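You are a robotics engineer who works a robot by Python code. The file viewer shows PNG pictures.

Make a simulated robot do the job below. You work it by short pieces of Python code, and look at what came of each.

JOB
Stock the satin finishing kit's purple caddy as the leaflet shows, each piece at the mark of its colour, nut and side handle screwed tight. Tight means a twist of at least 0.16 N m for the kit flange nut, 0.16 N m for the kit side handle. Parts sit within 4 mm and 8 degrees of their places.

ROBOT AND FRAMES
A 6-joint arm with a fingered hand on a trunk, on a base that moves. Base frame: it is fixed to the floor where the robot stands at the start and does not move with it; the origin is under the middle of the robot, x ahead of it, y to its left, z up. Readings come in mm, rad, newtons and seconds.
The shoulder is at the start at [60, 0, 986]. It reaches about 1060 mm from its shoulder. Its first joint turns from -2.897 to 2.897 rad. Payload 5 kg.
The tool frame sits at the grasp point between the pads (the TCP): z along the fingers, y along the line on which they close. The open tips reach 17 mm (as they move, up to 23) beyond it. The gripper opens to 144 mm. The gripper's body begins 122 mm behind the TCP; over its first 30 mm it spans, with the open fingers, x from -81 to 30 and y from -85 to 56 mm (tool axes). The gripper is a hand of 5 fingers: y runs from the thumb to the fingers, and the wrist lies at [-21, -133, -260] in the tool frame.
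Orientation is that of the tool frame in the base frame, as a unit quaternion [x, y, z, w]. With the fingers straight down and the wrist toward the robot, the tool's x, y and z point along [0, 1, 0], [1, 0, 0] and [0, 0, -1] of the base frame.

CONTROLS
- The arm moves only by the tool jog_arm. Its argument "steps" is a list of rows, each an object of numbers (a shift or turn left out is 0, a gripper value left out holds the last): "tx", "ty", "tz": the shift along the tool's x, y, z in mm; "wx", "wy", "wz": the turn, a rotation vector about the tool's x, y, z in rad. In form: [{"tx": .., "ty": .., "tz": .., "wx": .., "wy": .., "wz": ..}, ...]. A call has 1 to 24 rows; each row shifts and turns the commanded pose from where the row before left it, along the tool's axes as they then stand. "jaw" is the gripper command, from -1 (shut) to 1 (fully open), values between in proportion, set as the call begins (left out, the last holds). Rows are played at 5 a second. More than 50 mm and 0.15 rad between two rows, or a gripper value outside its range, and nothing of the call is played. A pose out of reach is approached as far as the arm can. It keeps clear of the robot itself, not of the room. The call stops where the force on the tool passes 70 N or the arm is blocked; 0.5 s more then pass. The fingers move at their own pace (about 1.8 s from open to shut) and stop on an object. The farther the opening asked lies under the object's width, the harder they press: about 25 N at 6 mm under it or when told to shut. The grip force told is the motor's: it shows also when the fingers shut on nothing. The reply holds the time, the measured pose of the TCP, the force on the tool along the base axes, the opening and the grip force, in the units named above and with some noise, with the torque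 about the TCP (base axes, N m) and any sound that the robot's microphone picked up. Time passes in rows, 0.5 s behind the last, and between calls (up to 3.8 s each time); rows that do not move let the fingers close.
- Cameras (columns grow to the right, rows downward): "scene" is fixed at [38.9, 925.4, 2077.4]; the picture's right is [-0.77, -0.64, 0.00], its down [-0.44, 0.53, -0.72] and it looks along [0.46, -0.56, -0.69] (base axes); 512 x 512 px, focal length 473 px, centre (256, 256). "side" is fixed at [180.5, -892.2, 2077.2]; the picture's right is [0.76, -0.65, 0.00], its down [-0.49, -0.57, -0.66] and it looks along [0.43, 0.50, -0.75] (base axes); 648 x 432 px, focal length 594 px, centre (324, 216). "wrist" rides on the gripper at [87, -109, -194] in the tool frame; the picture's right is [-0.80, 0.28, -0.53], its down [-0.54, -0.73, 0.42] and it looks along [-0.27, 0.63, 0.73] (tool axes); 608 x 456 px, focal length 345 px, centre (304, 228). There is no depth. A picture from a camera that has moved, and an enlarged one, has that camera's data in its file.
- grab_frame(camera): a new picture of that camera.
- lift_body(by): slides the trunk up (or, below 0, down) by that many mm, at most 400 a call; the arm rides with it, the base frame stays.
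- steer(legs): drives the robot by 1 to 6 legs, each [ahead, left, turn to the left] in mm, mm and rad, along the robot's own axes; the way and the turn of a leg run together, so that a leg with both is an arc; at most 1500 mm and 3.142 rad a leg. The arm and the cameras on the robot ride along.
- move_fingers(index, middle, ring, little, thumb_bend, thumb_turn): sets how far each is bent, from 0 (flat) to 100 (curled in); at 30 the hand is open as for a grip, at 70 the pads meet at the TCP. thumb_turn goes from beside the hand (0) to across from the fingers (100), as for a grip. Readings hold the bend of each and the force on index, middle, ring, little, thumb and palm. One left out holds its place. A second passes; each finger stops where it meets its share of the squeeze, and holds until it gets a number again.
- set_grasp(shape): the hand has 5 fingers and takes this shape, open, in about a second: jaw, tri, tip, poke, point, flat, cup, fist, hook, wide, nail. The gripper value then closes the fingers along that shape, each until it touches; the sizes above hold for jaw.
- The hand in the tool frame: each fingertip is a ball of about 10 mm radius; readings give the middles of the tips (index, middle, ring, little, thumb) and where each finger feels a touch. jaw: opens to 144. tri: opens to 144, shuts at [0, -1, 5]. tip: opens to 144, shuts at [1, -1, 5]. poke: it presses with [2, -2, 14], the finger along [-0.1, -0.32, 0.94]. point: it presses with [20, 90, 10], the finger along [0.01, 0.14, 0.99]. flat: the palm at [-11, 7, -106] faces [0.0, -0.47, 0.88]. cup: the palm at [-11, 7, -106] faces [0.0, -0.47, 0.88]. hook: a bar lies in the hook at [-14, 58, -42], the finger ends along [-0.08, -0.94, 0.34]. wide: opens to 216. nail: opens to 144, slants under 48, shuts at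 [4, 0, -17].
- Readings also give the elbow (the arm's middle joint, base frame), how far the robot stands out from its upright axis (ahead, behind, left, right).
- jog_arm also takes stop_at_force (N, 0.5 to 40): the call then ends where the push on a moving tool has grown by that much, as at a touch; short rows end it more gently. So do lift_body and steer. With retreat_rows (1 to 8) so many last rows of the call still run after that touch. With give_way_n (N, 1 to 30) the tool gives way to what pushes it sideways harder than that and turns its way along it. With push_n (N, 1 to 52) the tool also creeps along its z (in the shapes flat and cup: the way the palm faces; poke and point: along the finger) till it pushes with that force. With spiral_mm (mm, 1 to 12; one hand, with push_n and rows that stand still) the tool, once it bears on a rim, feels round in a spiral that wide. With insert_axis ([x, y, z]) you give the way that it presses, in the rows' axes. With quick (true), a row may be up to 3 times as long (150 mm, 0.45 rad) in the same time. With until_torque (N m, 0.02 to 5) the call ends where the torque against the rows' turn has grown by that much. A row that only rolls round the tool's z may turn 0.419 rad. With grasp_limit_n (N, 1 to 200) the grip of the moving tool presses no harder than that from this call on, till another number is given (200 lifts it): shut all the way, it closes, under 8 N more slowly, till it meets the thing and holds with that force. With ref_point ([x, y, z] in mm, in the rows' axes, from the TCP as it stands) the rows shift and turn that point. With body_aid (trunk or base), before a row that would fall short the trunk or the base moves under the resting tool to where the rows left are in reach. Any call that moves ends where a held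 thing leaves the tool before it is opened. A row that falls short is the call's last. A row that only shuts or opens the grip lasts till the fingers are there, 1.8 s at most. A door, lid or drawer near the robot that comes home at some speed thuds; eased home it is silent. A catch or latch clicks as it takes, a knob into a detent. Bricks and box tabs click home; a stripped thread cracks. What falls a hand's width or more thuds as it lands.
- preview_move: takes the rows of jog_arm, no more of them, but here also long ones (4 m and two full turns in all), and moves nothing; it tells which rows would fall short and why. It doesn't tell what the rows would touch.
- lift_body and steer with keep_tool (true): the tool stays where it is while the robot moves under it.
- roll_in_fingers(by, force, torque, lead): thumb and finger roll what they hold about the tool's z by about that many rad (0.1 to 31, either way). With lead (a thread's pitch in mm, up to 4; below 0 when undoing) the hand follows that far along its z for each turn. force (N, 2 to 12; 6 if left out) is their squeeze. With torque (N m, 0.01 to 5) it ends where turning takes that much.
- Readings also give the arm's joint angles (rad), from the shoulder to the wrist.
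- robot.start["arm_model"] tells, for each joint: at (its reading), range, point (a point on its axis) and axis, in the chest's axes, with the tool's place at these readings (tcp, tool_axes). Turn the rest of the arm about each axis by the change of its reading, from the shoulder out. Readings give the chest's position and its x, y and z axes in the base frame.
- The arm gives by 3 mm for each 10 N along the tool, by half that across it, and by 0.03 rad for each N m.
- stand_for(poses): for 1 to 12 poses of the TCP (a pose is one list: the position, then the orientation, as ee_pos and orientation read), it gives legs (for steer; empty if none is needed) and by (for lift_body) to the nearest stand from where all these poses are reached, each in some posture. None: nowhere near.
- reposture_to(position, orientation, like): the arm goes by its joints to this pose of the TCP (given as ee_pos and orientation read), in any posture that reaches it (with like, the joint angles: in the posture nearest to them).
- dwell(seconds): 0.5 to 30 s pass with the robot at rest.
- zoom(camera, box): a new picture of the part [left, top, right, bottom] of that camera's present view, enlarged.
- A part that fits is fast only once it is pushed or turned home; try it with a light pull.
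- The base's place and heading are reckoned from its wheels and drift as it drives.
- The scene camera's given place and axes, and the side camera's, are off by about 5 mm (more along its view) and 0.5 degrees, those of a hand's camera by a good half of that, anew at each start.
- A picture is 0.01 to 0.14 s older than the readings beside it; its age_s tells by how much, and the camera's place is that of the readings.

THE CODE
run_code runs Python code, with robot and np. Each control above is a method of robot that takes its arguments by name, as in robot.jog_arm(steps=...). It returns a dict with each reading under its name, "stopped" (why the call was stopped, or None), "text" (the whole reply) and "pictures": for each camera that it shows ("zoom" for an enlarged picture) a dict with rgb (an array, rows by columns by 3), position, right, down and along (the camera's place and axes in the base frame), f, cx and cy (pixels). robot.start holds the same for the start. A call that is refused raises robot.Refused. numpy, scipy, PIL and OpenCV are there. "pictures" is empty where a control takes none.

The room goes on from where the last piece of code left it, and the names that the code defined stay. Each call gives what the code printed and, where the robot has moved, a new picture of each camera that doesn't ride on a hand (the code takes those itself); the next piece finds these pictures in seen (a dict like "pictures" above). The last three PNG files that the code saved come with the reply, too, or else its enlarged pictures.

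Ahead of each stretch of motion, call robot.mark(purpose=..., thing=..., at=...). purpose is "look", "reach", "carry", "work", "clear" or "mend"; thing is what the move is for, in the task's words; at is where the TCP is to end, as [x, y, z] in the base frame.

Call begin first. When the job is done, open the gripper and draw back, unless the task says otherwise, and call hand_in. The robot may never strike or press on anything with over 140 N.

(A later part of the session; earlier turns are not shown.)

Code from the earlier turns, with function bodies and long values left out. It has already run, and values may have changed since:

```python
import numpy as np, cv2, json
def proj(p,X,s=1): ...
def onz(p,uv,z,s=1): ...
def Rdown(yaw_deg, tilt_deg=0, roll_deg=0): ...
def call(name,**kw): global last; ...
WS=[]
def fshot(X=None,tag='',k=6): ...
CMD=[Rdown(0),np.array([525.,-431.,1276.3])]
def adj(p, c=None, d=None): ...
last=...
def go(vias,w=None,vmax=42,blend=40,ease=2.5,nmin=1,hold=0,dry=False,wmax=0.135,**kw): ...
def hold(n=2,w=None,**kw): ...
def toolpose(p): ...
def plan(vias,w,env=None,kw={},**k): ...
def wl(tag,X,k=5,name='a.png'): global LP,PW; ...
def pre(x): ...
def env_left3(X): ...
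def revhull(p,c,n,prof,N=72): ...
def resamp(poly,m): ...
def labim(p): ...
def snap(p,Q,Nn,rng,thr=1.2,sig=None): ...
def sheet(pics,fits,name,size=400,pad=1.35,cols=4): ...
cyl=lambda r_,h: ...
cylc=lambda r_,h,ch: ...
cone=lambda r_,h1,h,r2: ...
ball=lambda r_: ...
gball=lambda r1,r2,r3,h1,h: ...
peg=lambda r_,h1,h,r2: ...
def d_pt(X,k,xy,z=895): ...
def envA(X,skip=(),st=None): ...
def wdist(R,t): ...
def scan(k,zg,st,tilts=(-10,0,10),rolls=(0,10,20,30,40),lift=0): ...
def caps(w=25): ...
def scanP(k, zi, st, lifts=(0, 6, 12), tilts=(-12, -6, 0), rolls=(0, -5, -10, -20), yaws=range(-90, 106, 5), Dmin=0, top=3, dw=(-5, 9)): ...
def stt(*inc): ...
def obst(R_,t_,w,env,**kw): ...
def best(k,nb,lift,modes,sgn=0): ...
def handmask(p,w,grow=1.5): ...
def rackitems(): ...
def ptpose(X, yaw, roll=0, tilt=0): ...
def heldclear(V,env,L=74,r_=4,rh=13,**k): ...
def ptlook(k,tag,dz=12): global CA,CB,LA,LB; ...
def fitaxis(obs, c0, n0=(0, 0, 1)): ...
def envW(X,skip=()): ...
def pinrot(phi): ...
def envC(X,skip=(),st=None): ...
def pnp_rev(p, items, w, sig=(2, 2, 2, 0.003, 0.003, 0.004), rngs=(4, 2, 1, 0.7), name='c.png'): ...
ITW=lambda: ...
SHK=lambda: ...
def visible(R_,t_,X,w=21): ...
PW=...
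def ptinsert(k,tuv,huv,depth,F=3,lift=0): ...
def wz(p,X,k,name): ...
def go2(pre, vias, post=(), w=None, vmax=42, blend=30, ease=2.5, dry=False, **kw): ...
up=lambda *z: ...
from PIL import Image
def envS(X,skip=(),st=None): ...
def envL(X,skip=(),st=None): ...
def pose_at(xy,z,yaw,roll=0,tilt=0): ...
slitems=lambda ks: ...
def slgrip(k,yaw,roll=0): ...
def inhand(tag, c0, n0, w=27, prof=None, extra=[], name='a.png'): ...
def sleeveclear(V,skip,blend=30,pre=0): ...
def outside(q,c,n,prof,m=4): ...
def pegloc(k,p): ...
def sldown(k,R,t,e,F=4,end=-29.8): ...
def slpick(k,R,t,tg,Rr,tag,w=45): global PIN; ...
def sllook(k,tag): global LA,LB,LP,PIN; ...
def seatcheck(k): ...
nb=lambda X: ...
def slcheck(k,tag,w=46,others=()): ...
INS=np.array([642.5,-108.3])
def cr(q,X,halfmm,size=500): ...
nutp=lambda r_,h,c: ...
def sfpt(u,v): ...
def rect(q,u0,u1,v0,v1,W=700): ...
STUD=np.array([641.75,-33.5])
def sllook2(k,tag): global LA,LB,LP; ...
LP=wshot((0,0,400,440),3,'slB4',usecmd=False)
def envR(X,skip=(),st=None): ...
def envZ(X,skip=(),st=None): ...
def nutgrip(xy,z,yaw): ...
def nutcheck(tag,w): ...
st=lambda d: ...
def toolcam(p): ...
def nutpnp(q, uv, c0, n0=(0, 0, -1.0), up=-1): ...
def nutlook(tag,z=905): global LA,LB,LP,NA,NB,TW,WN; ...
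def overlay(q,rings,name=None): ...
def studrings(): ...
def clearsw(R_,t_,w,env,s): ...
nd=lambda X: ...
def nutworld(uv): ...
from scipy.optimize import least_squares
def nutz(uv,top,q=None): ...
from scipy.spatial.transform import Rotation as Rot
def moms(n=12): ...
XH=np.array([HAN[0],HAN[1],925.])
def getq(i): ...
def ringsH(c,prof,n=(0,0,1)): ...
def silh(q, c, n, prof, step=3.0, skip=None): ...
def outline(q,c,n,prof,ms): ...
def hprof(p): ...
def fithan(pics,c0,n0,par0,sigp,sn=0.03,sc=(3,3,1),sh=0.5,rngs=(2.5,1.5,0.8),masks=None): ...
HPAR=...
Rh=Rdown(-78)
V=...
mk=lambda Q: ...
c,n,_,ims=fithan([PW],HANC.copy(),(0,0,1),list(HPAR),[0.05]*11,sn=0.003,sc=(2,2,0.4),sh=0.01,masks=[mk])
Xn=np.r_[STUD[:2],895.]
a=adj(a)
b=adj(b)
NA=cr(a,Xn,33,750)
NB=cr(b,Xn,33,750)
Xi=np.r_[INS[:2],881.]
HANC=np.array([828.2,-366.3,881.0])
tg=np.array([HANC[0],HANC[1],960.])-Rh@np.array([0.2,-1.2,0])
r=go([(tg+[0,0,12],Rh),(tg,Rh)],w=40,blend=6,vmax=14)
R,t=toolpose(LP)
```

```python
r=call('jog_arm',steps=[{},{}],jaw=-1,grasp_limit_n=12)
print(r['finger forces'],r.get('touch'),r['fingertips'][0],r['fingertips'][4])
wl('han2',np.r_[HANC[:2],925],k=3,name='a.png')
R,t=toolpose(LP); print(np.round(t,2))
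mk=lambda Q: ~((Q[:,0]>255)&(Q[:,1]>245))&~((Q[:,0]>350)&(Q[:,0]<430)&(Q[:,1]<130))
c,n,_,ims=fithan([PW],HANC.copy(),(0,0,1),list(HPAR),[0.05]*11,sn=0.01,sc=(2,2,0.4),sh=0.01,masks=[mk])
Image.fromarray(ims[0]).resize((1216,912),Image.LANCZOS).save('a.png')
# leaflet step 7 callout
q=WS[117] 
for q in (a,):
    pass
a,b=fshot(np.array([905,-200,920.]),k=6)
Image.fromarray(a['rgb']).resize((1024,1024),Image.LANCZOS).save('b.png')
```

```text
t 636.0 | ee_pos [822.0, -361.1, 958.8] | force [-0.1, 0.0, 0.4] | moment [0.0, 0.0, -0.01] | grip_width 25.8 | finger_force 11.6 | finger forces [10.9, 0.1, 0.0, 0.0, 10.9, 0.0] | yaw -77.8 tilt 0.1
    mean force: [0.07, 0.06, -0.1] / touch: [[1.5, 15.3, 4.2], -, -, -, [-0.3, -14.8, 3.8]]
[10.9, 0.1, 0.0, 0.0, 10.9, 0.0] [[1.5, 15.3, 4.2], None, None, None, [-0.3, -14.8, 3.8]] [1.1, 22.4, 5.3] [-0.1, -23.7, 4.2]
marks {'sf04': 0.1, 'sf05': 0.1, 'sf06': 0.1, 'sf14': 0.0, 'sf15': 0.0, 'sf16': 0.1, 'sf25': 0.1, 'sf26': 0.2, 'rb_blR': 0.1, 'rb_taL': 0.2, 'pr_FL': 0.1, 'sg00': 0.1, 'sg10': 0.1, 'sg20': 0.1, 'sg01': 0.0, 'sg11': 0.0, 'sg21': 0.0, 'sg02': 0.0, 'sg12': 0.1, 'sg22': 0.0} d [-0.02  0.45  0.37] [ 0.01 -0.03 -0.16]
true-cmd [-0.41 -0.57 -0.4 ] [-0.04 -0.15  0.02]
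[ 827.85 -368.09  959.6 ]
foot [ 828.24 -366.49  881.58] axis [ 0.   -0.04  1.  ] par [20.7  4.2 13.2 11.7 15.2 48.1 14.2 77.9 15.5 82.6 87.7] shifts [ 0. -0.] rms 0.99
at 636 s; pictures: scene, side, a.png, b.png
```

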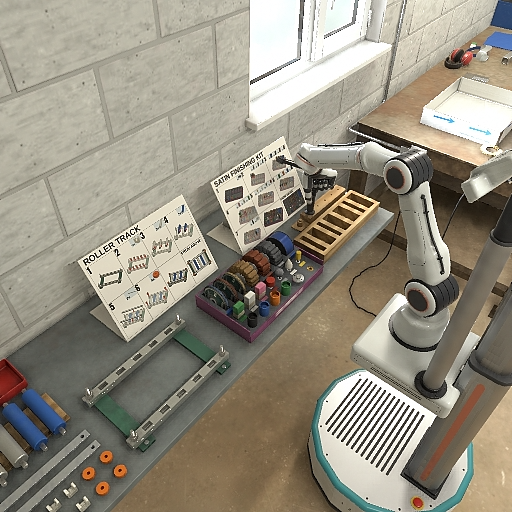

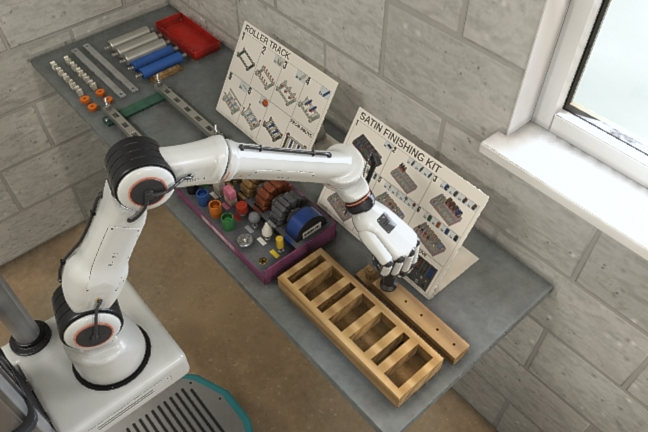

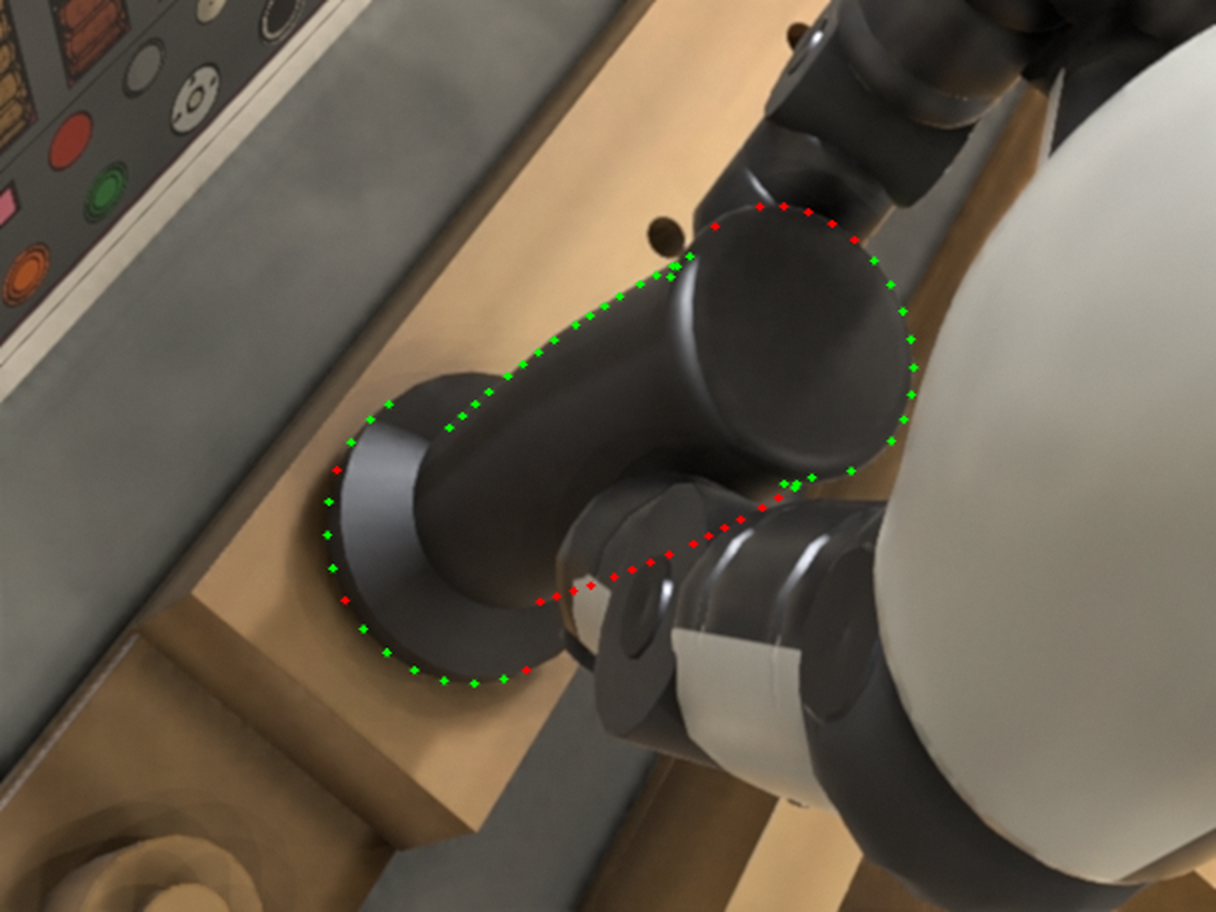

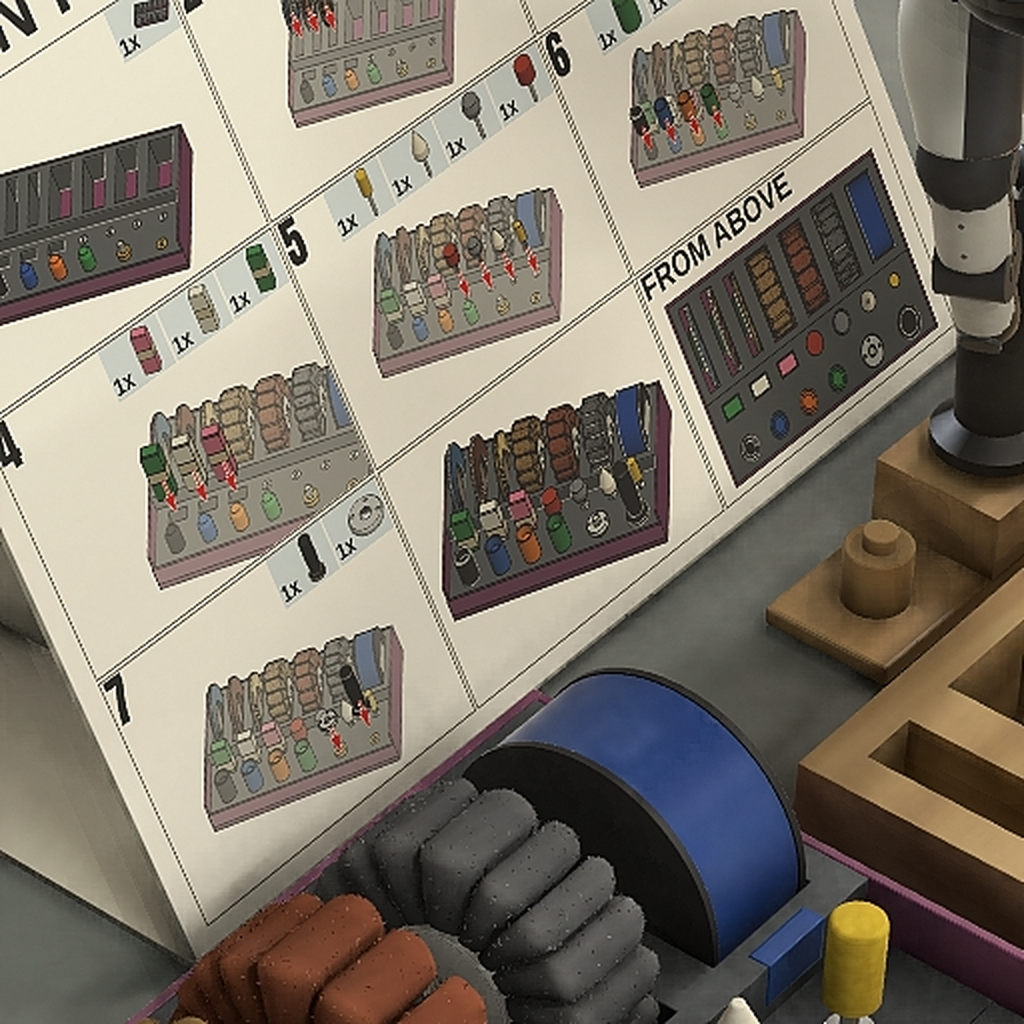

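```python
CMD[0],CMD[1]=R.copy(),t.copy()
hn=R.T@n; hf=R.T@(c-t); print('in hand: foot',np.round(hf,2),'axis',np.round(hn,4))
def hanpose(X,yaw,hf,hn):
    Ry=Rdown(yaw); v=Ry@hn; ax=np.cross(v,[0,0,1]); Rr=Rot.from_rotvec(ax/max(np.linalg.norm(ax),1e-9)*np.arcsin(np.linalg.norm(ax))).as_matrix()@Ry
    return np.array(X)-Rr@hf,Rr
ti,Ri=hanpose(np.r_[INS[:2],910.],-74,hf,hn)
V=[(t+[0,0,50],R),(np.array([715,-275,1022.]),Rdown(-76)),(ti+[2,-12,26],Ri),(ti,Ri)]
print(np.round(ti,1))
print(plan(V,26,envZ,kw=dict(skip=('handle',)),blend=25))
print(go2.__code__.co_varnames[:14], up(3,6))
rows=go2(up(3,7),V,w=None,blend=25,dry=True)
```

```text
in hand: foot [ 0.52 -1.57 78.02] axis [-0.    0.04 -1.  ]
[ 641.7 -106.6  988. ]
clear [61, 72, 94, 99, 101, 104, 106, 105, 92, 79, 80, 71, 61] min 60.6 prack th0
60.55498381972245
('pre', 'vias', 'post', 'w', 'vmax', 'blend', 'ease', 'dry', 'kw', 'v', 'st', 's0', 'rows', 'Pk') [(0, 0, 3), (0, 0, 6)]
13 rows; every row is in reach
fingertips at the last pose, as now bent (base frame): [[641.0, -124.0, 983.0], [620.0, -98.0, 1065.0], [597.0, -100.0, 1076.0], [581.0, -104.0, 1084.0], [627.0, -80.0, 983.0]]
at 636 s; pictures: scene, side
```

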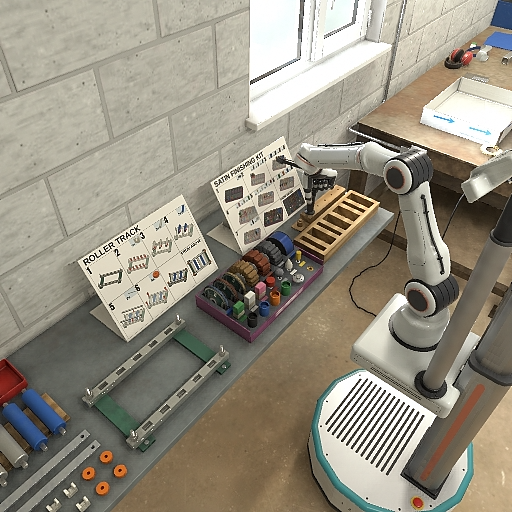

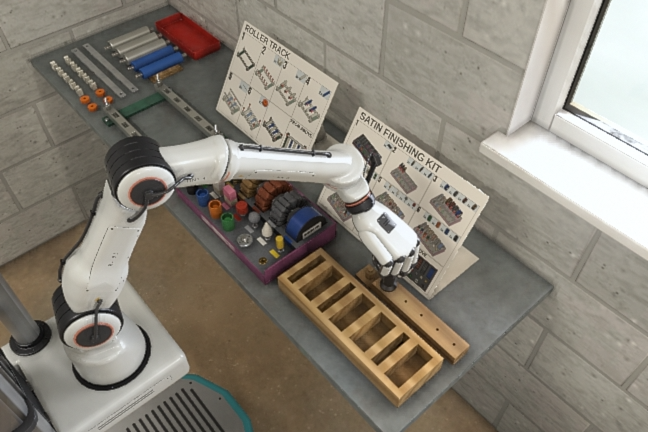

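```python
ti,Ri=hanpose(np.r_[INS[:2],912.],-74,hf,hn)
V=[(t+[0,0,56],R),(np.array([715,-275,1024.]),Rdown(-76)),(ti+[2,-12,24],Ri),(ti,Ri)]
robot.mark(purpose='carry',thing='kit side handle',at=[642,-107,964])
r=go2(up(3,9,17,27),V,w=None,blend=22,vmax=36)
print(r['stopped'],r['finger forces'],r.get('touch'))
wl('han3',np.r_[INS[:2],935],k=3,name='a.png')
R,t=toolpose(LP); print(np.round(t,2))
Xi=np.r_[INS[:2],930.]
a,b=fshot(Xi,k=6); a=adj(a); b=adj(b); HA=cr(a,Xi,68,750); HB=cr(b,Xi,68,750)
Image.fromarray(np.hstack([HA['rgb'],HB['rgb']])).save('b.png')
a,b=fshot(np.r_[HANC[:2],881],k=6); a=adj(a); b=adj(b)
Image.fromarray(np.hstack([cr(q,np.r_[HANC[:2],881],20,500)['rgb'] for q in (a,b)])).save('c.png')
```

```text
t 640.1 | ee_pos [633.1, -101.0, 990.2] | force [0.4, -0.6, -0.6] | moment [-0.01, 0.01, 0.0] | grip_width 25.8 | finger_force 12.3 | finger forces [10.8, 0.0, 0.0, 0.0, 10.9, 0.0] | yaw -73.9 tilt 2.3
    touch: [[1.0, 15.4, 5.2], -, -, -, [-0.9, -15.3, 4.0]]
    meas-cmd [-2.01 -1.86  0.18] [0.18 0.09 0.09]
None [10.8, 0.0, 0.0, 0.0, 10.9, 0.0] [[1.0, 15.4, 5.2], None, None, None, [-0.9, -15.3, 4.0]]
marks {'sf02': 0.2, 'sf03': 0.0, 'sf04': 0.1, 'sf05': 0.0, 'sf06': 0.2, 'tag_white2': 0.1, 'tag_yel': 0.2, 'ttag5': 0.1, 'rk_brL': 0.2, 'rk_brR': 0.7, 'rk_taR': 0.2, 'rk_roL': 0.2, 'rk_roR': 0.3, 'rk_yeL': 0.2, 'rk_yeR': 0.2, 'rk_grL': 0.2, 'rk_grR': 0.2, 'rb_reL': 0.1, 'rb_reR': 0.2, 'rb_blL': 0.3, 'rb_blR': 0.1, 'rb_taL': 0.1, 'rb_taR': 0.1, 'rb_roL': 0.0, 'rb_yeL': 0.2, 'rb_grL': 0.2, 'rb_outR': 0.4, 'pr_FL': 0.1, 'pr_BL': 0.0, 'pr_FR': 0.3, 'sg00': 0.2, 'sg10': 0.1, 'sg20': 0.1, 'sg01': 0.0, 'sg11': 0.0, 'sg21': 0.0, 'sg02': 0.0, 'sg22': 0.0} d [0.23 0.78 0.68] [ 0.05 -0.01 -0.07]
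true-cmd [-0.4  -1.43  0.84] [0.15 0.08 0.08]
[ 641.32 -108.07  990.86]
at 640 s; pictures: scene, side, a.png, b.png, c.png
```

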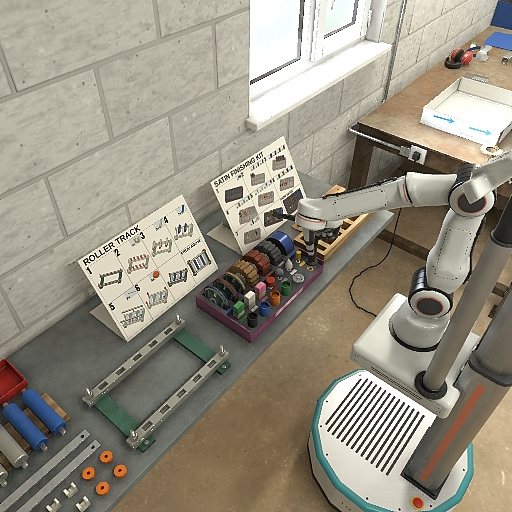

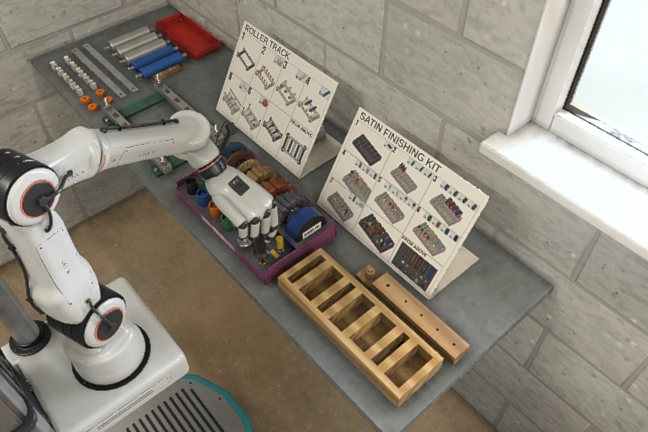

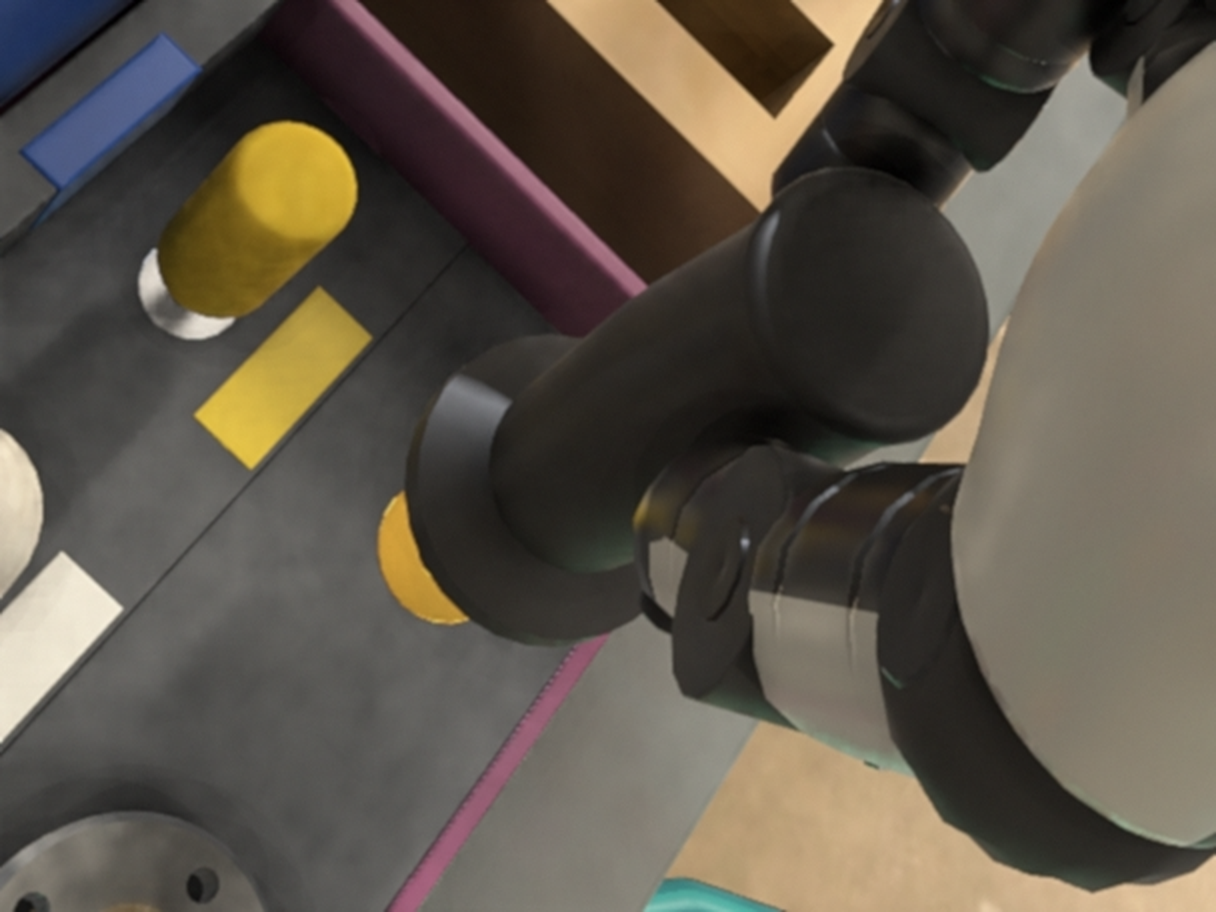

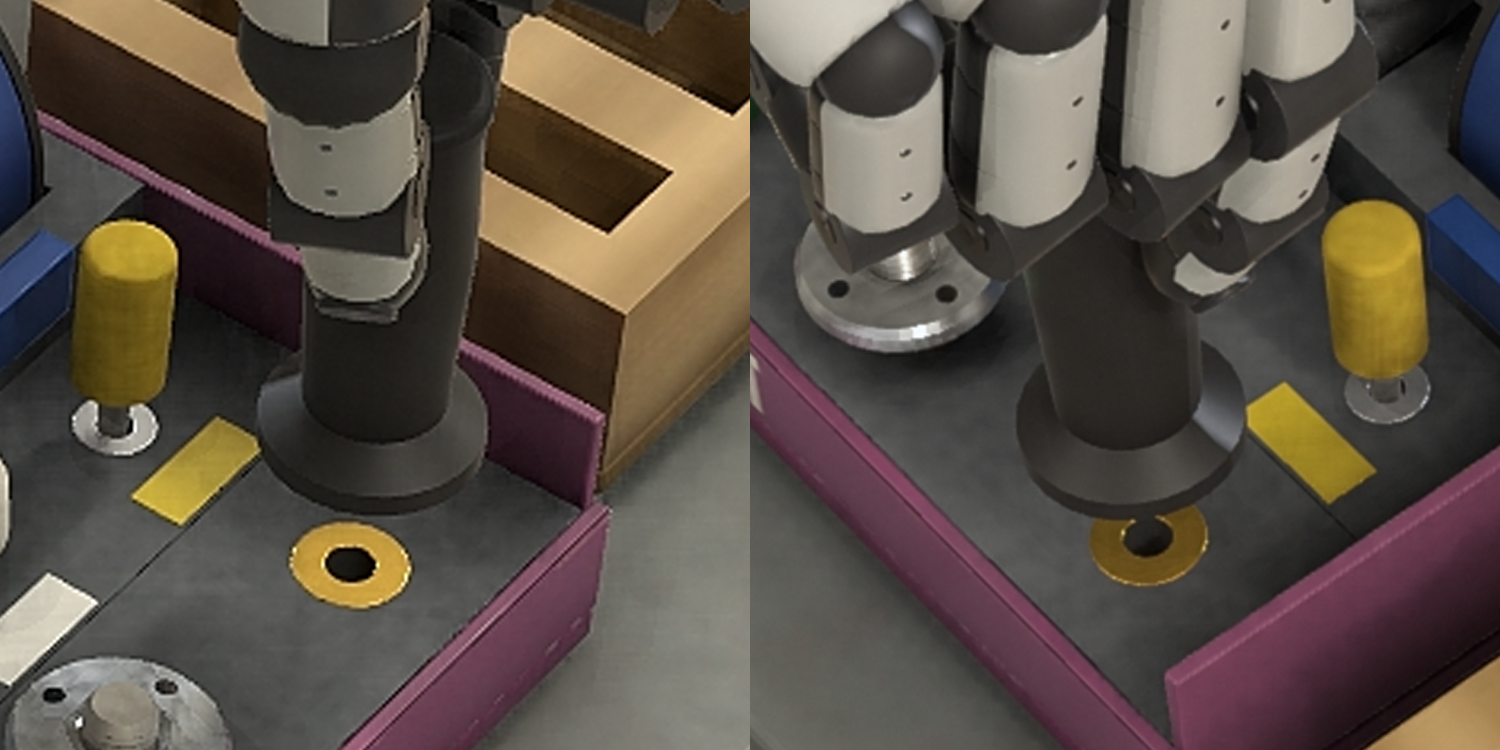

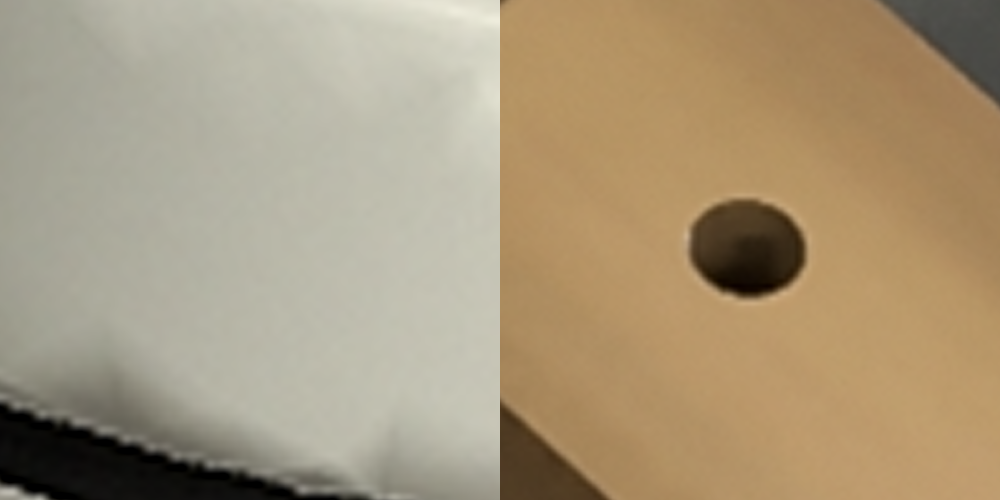

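```python
def ringfit(q,c0,r_,rg=1.0):
    c=np.array(c0,float); ppm=q['f']/np.linalg.norm(q['position']-c)
    an=np.linspace(0,2*np.pi,48,endpoint=False); e=np.c_[np.cos(an),np.sin(an),0*an]
    x=np.r_[c[:2],r_]
    for g in (rg,rg/2):
        mdl=lambda x: np.array([proj(q,np.r_[x[:2],c[2]]+x[2]*k) for k in e])
        Q=mdl(x); N=mdl(x+[0,0,0.2])-Q; N/=np.linalg.norm(N,axis=1)[:,None]
        U,ok=snap(q,Q,N,g*ppm); ok=np.array(ok,bool)
        s=least_squares(lambda x:((mdl(x)-U)*N).sum(1)[ok]/ppm/0.15,x,loss='cauchy'); x=s.x
    return x,ok.sum()
for q in (HA,HB): print(ringfit(q,np.r_[INS[:2],881.],11.0),ringfit(q,np.r_[INS[:2],881.],4.65))
print(onz(HA,(350,565),881),onz(HB,(399,537),881))
mW=lambda Q: ~((Q[:,0]>310)&(Q[:,1]>215))&~((Q[:,0]>380)&(Q[:,0]<480)&(Q[:,1]<110))
mA=lambda Q: ~((Q[:,0]<440)&(Q[:,1]<325))&(Q[:,1]>40)
mB=lambda Q: (Q[:,1]>300)
c,n,_,ims=fithan([PW,HA,HB],t+R@hf,R@hn,list(HPAR),[0.05]*11,sn=0.03,sc=(3,3,2),sh=0.3,masks=[mW,mA,mB])
print('in hand',np.round(R.T@(c-t),2),np.round(R.T@n,3), 'n',n)
Image.fromarray(np.hstack(ims[1:])).save('b.png'); Image.fromarray(ims[0]).resize((1216,912),Image.LANCZOS).save('a.png')
```

```text
(array([ 642.58, -108.38,   10.99]), np.int64(48)) (array([ 642.59, -108.3 ,    4.64]), np.int64(48))
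(array([ 642.54, -108.61,   11.04]), np.int64(38)) (array([ 642.6 , -108.41,    4.53]), np.int64(43))
[ 642.67 -108.19  881.  ] [ 642.71 -108.56  881.  ]
foot [ 642.2  -108.91  914.25] axis [0.01 0.   1.  ] par [20.7  4.2 13.3 11.7 15.2 48.1 14.2 77.9 15.5 82.6 87.7] shifts [ 0.1 -0.  -0.1  0.  -0.  -0. ] rms 0.78
in hand [ 0.89 -2.04 76.59] [ 0.01  0.04 -1.  ] n [0.01 0.   1.  ]
at 640 s; pictures: b.png, a.png
```

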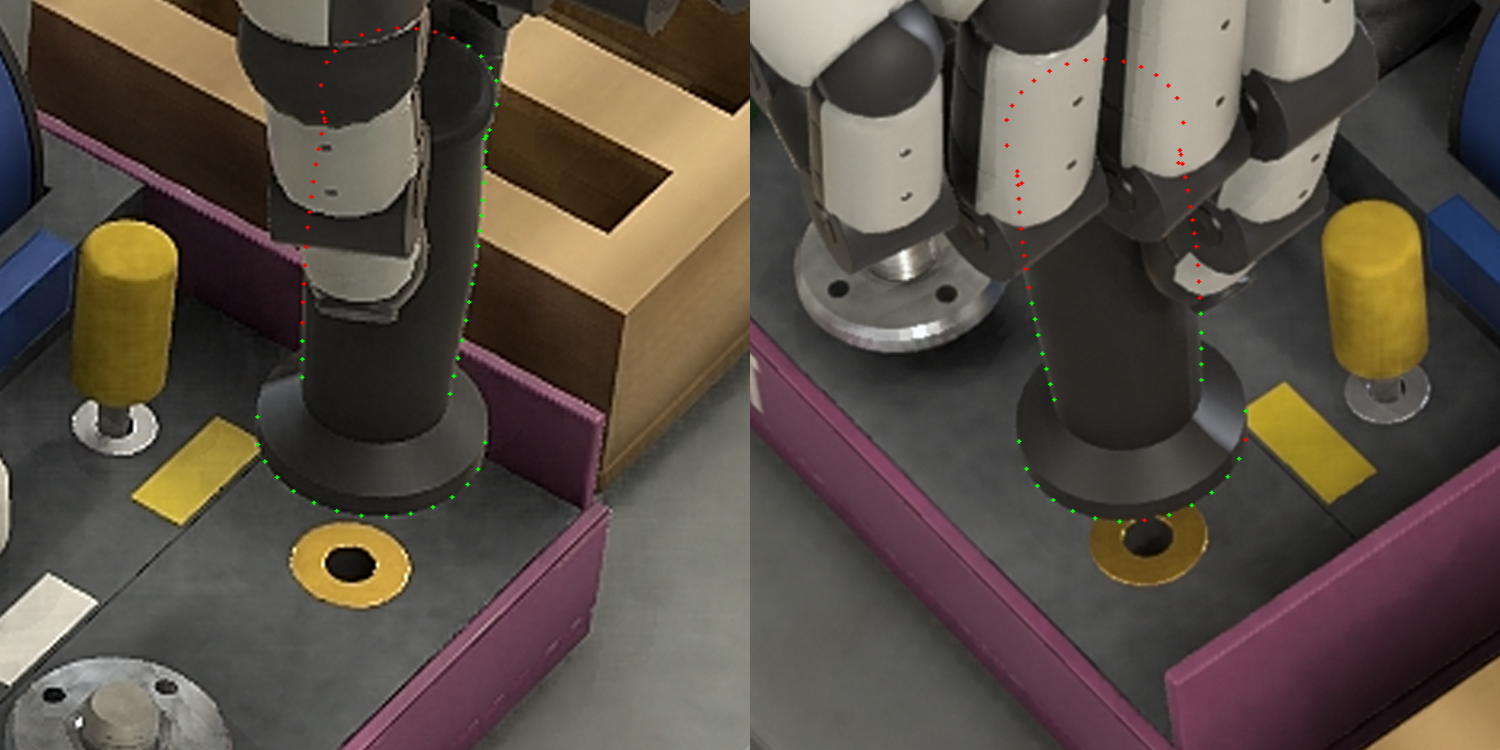

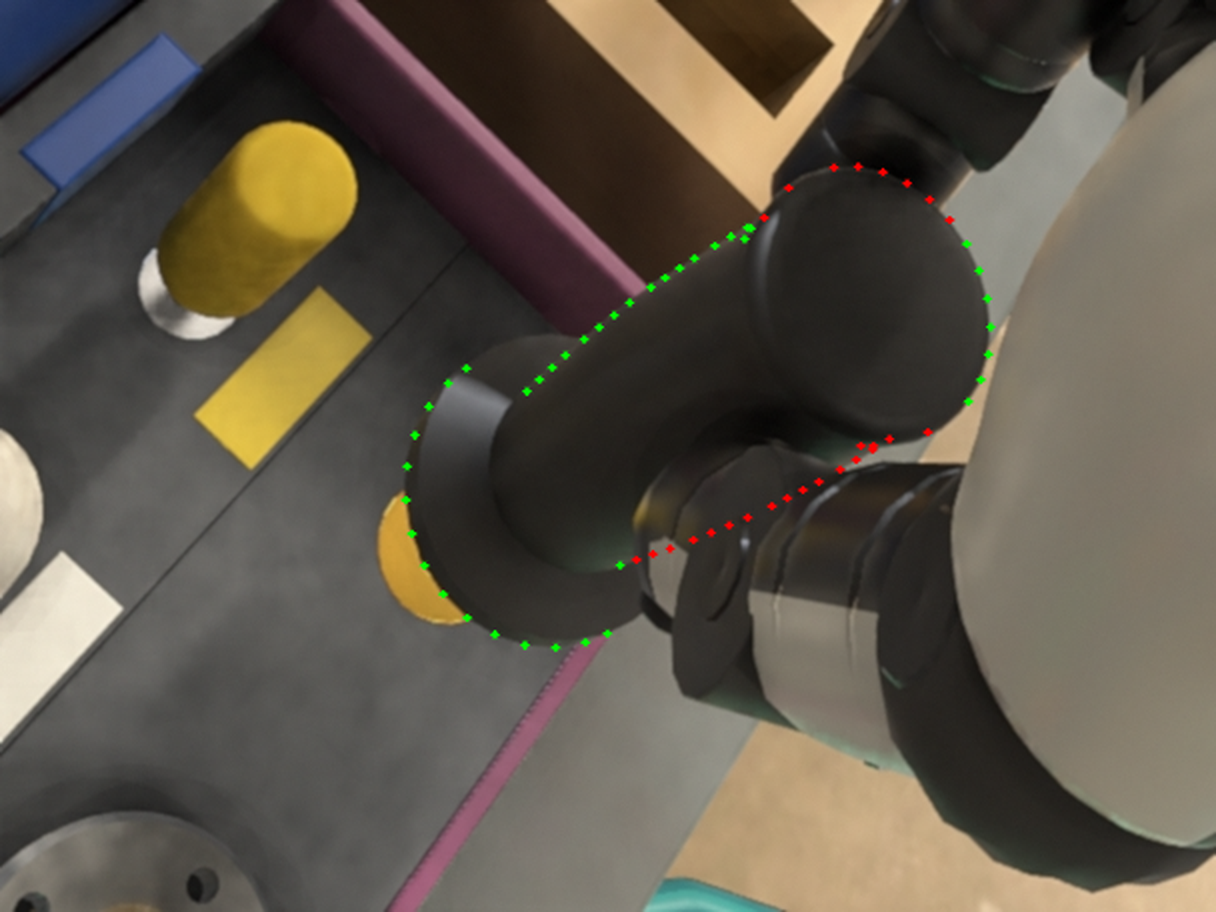

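```python
INS2=np.array([642.58,-108.4])
def hanlook(tag,c,n,show=True):
    global R,t,HA,HB
    wl(tag,np.r_[INS2,c[2]+22],k=3,name='a.png'); R_,t_=toolpose(LP)
    Xi=np.r_[INS2,c[2]+18]
    a,b=fshot(Xi,k=6); a=adj(a); b=adj(b); HA=cr(a,Xi,68,750); HB=cr(b,Xi,68,750)
    R,t=R_,t_
    def vis(q,extra=0):
        # hide outline points that lie behind the hand's capsules
        return None
    c,n,_,ims=fithan([PW,HA,HB],c,n,list(HPAR),[0.05]*11,sn=0.03,sc=(3,3,3),sh=0.3,masks=[mW,mA,mB])
    print('tcp',np.round(t,2),'in hand',np.round(R.T@(c-t),2),np.round(R.T@n,3),'n %.4f %.4f'%tuple(n[:2]),'tip off',np.round((c-12*n)[:2]-INS2,2))
    Image.fromarray(np.hstack(ims[1:])).save('b.png'); Image.fromarray(ims[0]).resize((1216,912),Image.LANCZOS).save('a.png')
    return c,n
CMD[0],CMD[1]=R.copy(),t.copy()
d=np.r_[INS2-(c-12*n)[:2],899.5-c[2]]; print(d)
r=go([(t+d,R)],vmax=7,stop_at_force=2.5)
print(r['stopped'])
c,n=hanlook('han4',c+d,n)
```

```text
[  0.5    0.56 -14.75]
t 641.4 | ee_pos [634.8, -102.5, 975.2] | force [0.2, 0.0, 0.0] | moment [-0.04, 0.0, -0.01] | grip_width 25.8 | finger_force 11.6 | finger forces [10.8, 0.1, 0.0, 0.0, 10.7, 0.0] | yaw -73.9 tilt 2.3
    touch: [[1.2, 15.1, 5.3], -, -, -, [0.8, -14.9, 3.8]]
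    meas-cmd [-0.41 -2.5  -0.91] [0.02 0.01 0.01]
None
marks {'sf02': 0.1, 'sf03': 0.0, 'sf04': 0.1, 'sf05': 0.0, 'sf06': 0.1, 'tag_white2': 0.1, 'tag_yel': 0.1, 'ttag5': 0.1, 'rk_roL': 0.2, 'rk_roR': 0.3, 'rk_yeL': 0.2, 'rk_yeR': 0.1, 'rk_grL': 0.1, 'rk_grR': 0.5, 'rb_reL': 0.1, 'rb_reR': 0.1, 'rb_blL': 0.2, 'rb_blR': 0.1, 'rb_taL': 0.1, 'rb_taR': 0.2, 'rb_roL': 0.1, 'rb_yeL': 0.2, 'rb_grL': 0.2, 'rb_outR': 0.4, 'pr_FL': 0.2, 'pr_BL': 0.0, 'pr_FR': 0.2, 'sg00': 0.2, 'sg10': 0.1, 'sg20': 0.1, 'sg01': 0.0, 'sg11': 0.0, 'sg21': 0.0, 'sg02': 0.0, 'sg12': 0.1, 'sg22': 0.0} d [-0.2   0.92  0.91] [ 0.08  0.   -0.11]
true-cmd [ 0.18 -0.62 -0.45] [-0.04  0.01  0.  ]
foot [ 643.65 -108.82  899.2 ] axis [0.01 0.01 1.  ] par [20.7  4.2 13.3 11.7 15.2 48.1 14.2 77.9 15.5 82.6 87.7] shifts [ 0.  0. -0.  0.  0. -0.] rms 0.74
tcp [ 642.   -108.13  975.66] in hand [ 1.71 -2.01 76.43] [ 0.    0.04 -1.  ] n 0.0072 0.0057 tip off [ 0.99 -0.49]
at 641 s; pictures: scene, side, b.png, a.png
```

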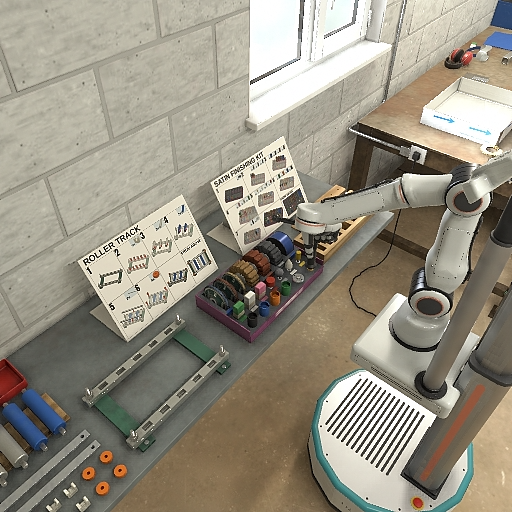

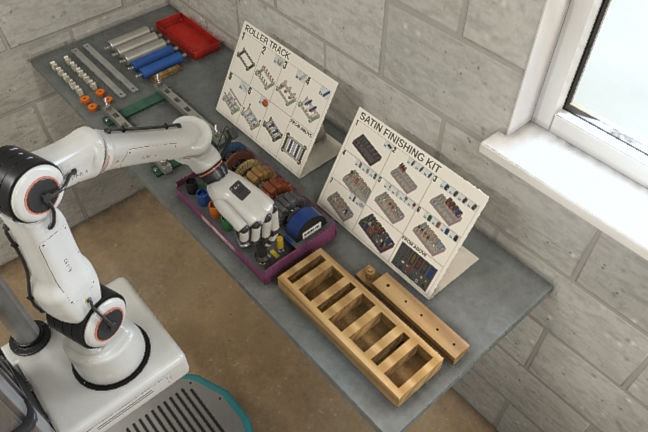

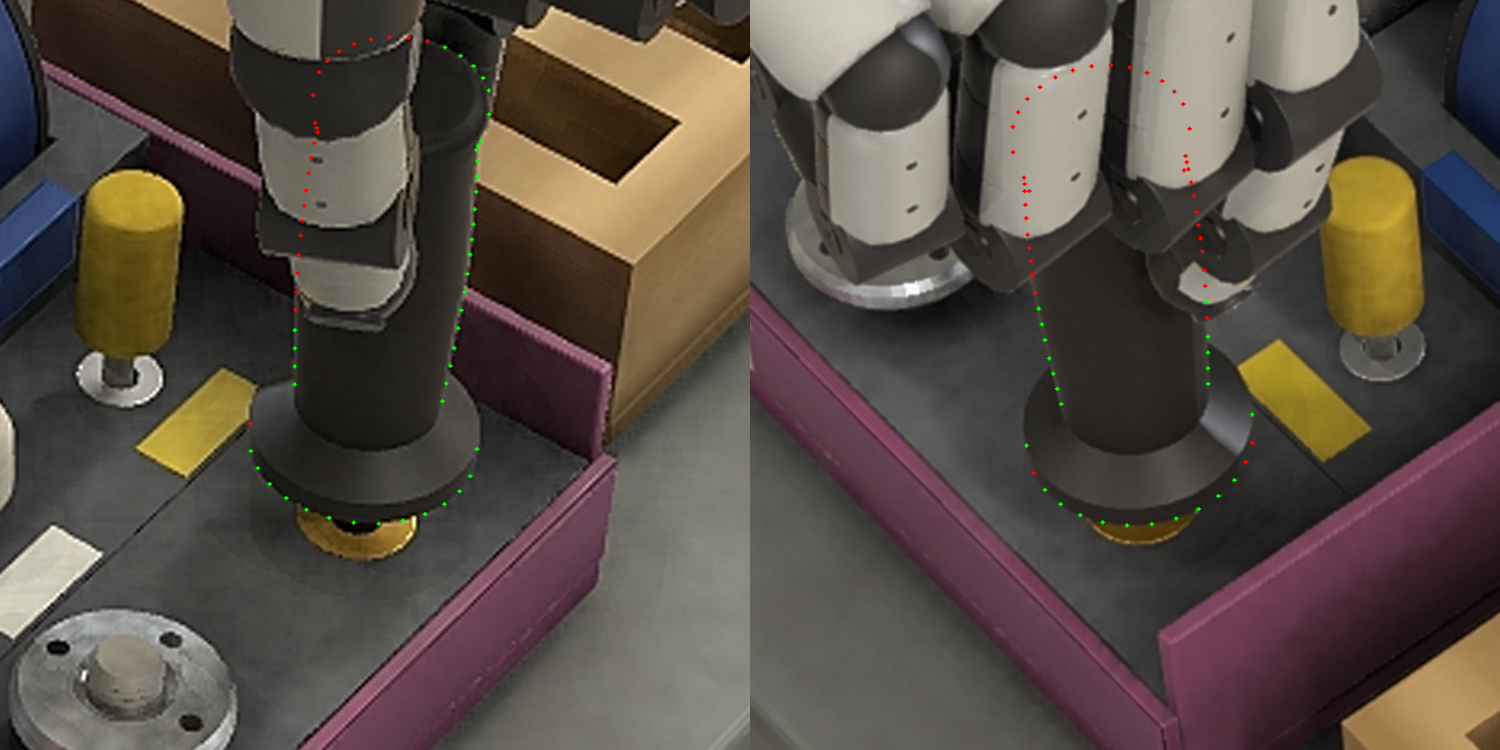

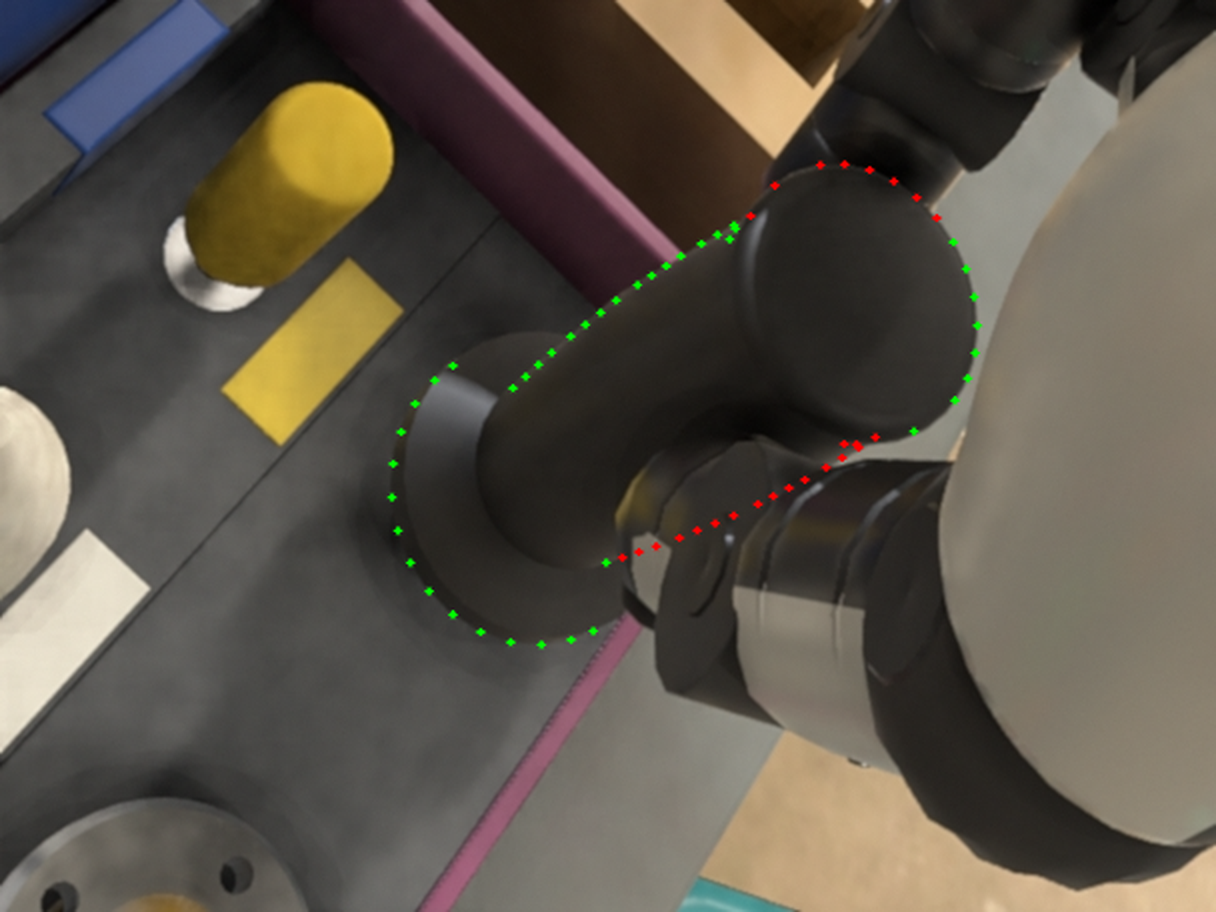

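```python
CMD[0],CMD[1]=R.copy(),t.copy()
dxy=INS2-(c-12*n)[:2]
D=[np.r_[dxy*0.9,-1.5]]+[np.array([0,0,-1.8])]*8
steps=[dict(zip(('tx','ty','tz'),map(float,R.T@k))) for k in D]
z0=last['ee_pos'][2]
r=call('jog_arm',steps=steps,stop_at_force=2.5)
print(r['stopped'])
c,n=hanlook('han5',np.r_[INS2,c[2]+r['ee_pos'][2]-z0],n)
```

```text
t 643.5 | ee_pos [633.3, -101.7, 965.5] | force [-1.4, -1.4, -0.4] | moment [0.05, 0.03, -0.03] | grip_width 24.1 | finger_force 12.3 | finger forces [12.2, 0.1, 0.0, 0.0, 10.7, 0.0] | yaw -73.8 tilt 2.3
    touch: [[0.8, 16.1, 5.1], -, -, -, [-0.2, -13.9, 5.0]] / stopped in row 8: the force on the tool changed by as much as was asked; the commanded pose now lies on the row's line, as far along as the tool got
stopped in row 8: the force on the tool changed by as much as was asked; the commanded pose now lies on the row's line, as far along as the tool got
marks {'sf02': 0.2, 'sf03': 0.0, 'sf04': 0.1, 'sf05': 0.0, 'sf06': 0.2, 'tag_white2': 0.1, 'tag_yel': 0.0, 'ttag5': 0.1, 'rk_roL': 0.2, 'rk_roR': 0.4, 'rk_yeL': 0.2, 'rk_yeR': 0.1, 'rk_grL': 0.0, 'rb_reL': 0.1, 'rb_reR': 0.1, 'rb_blL': 0.2, 'rb_blR': 0.1, 'rb_taL': 0.1, 'rb_taR': 0.2, 'rb_roL': 0.1, 'rb_yeL': 0.2, 'rb_grL': 0.2, 'rb_outR': 0.3, 'pr_FL': 0.1, 'pr_BL': 0.1, 'pr_FR': 0.2, 'sg00': 0.1, 'sg10': 0.1, 'sg20': 0.1, 'sg01': 0.0, 'sg11': 0.0, 'sg02': 0.0} d [0.3  1.19 0.03] [ 0.08 -0.02 -0.22]
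true-cmd [ -1.14   0.64 -11.07] [ 0.07  0.   -0.07]
foot [ 642.93 -107.92  890.58] axis [ 0. -0.  1.] par [20.7  4.2 13.3 11.7 15.2 48.1 14.2 77.9 15.4 82.6 87.7] shifts [-0.7  0.6  0.9 -1.5 -0.  -0.7] rms 1.02
tcp [ 640.86 -107.5   964.58] in hand [ 2.15 -1.96 73.97] [-0.    0.04 -1.  ] n 0.0008 -0.0000 tip off [0.34 0.48]
at 644 s; pictures: scene, side, b.png, a.png
```

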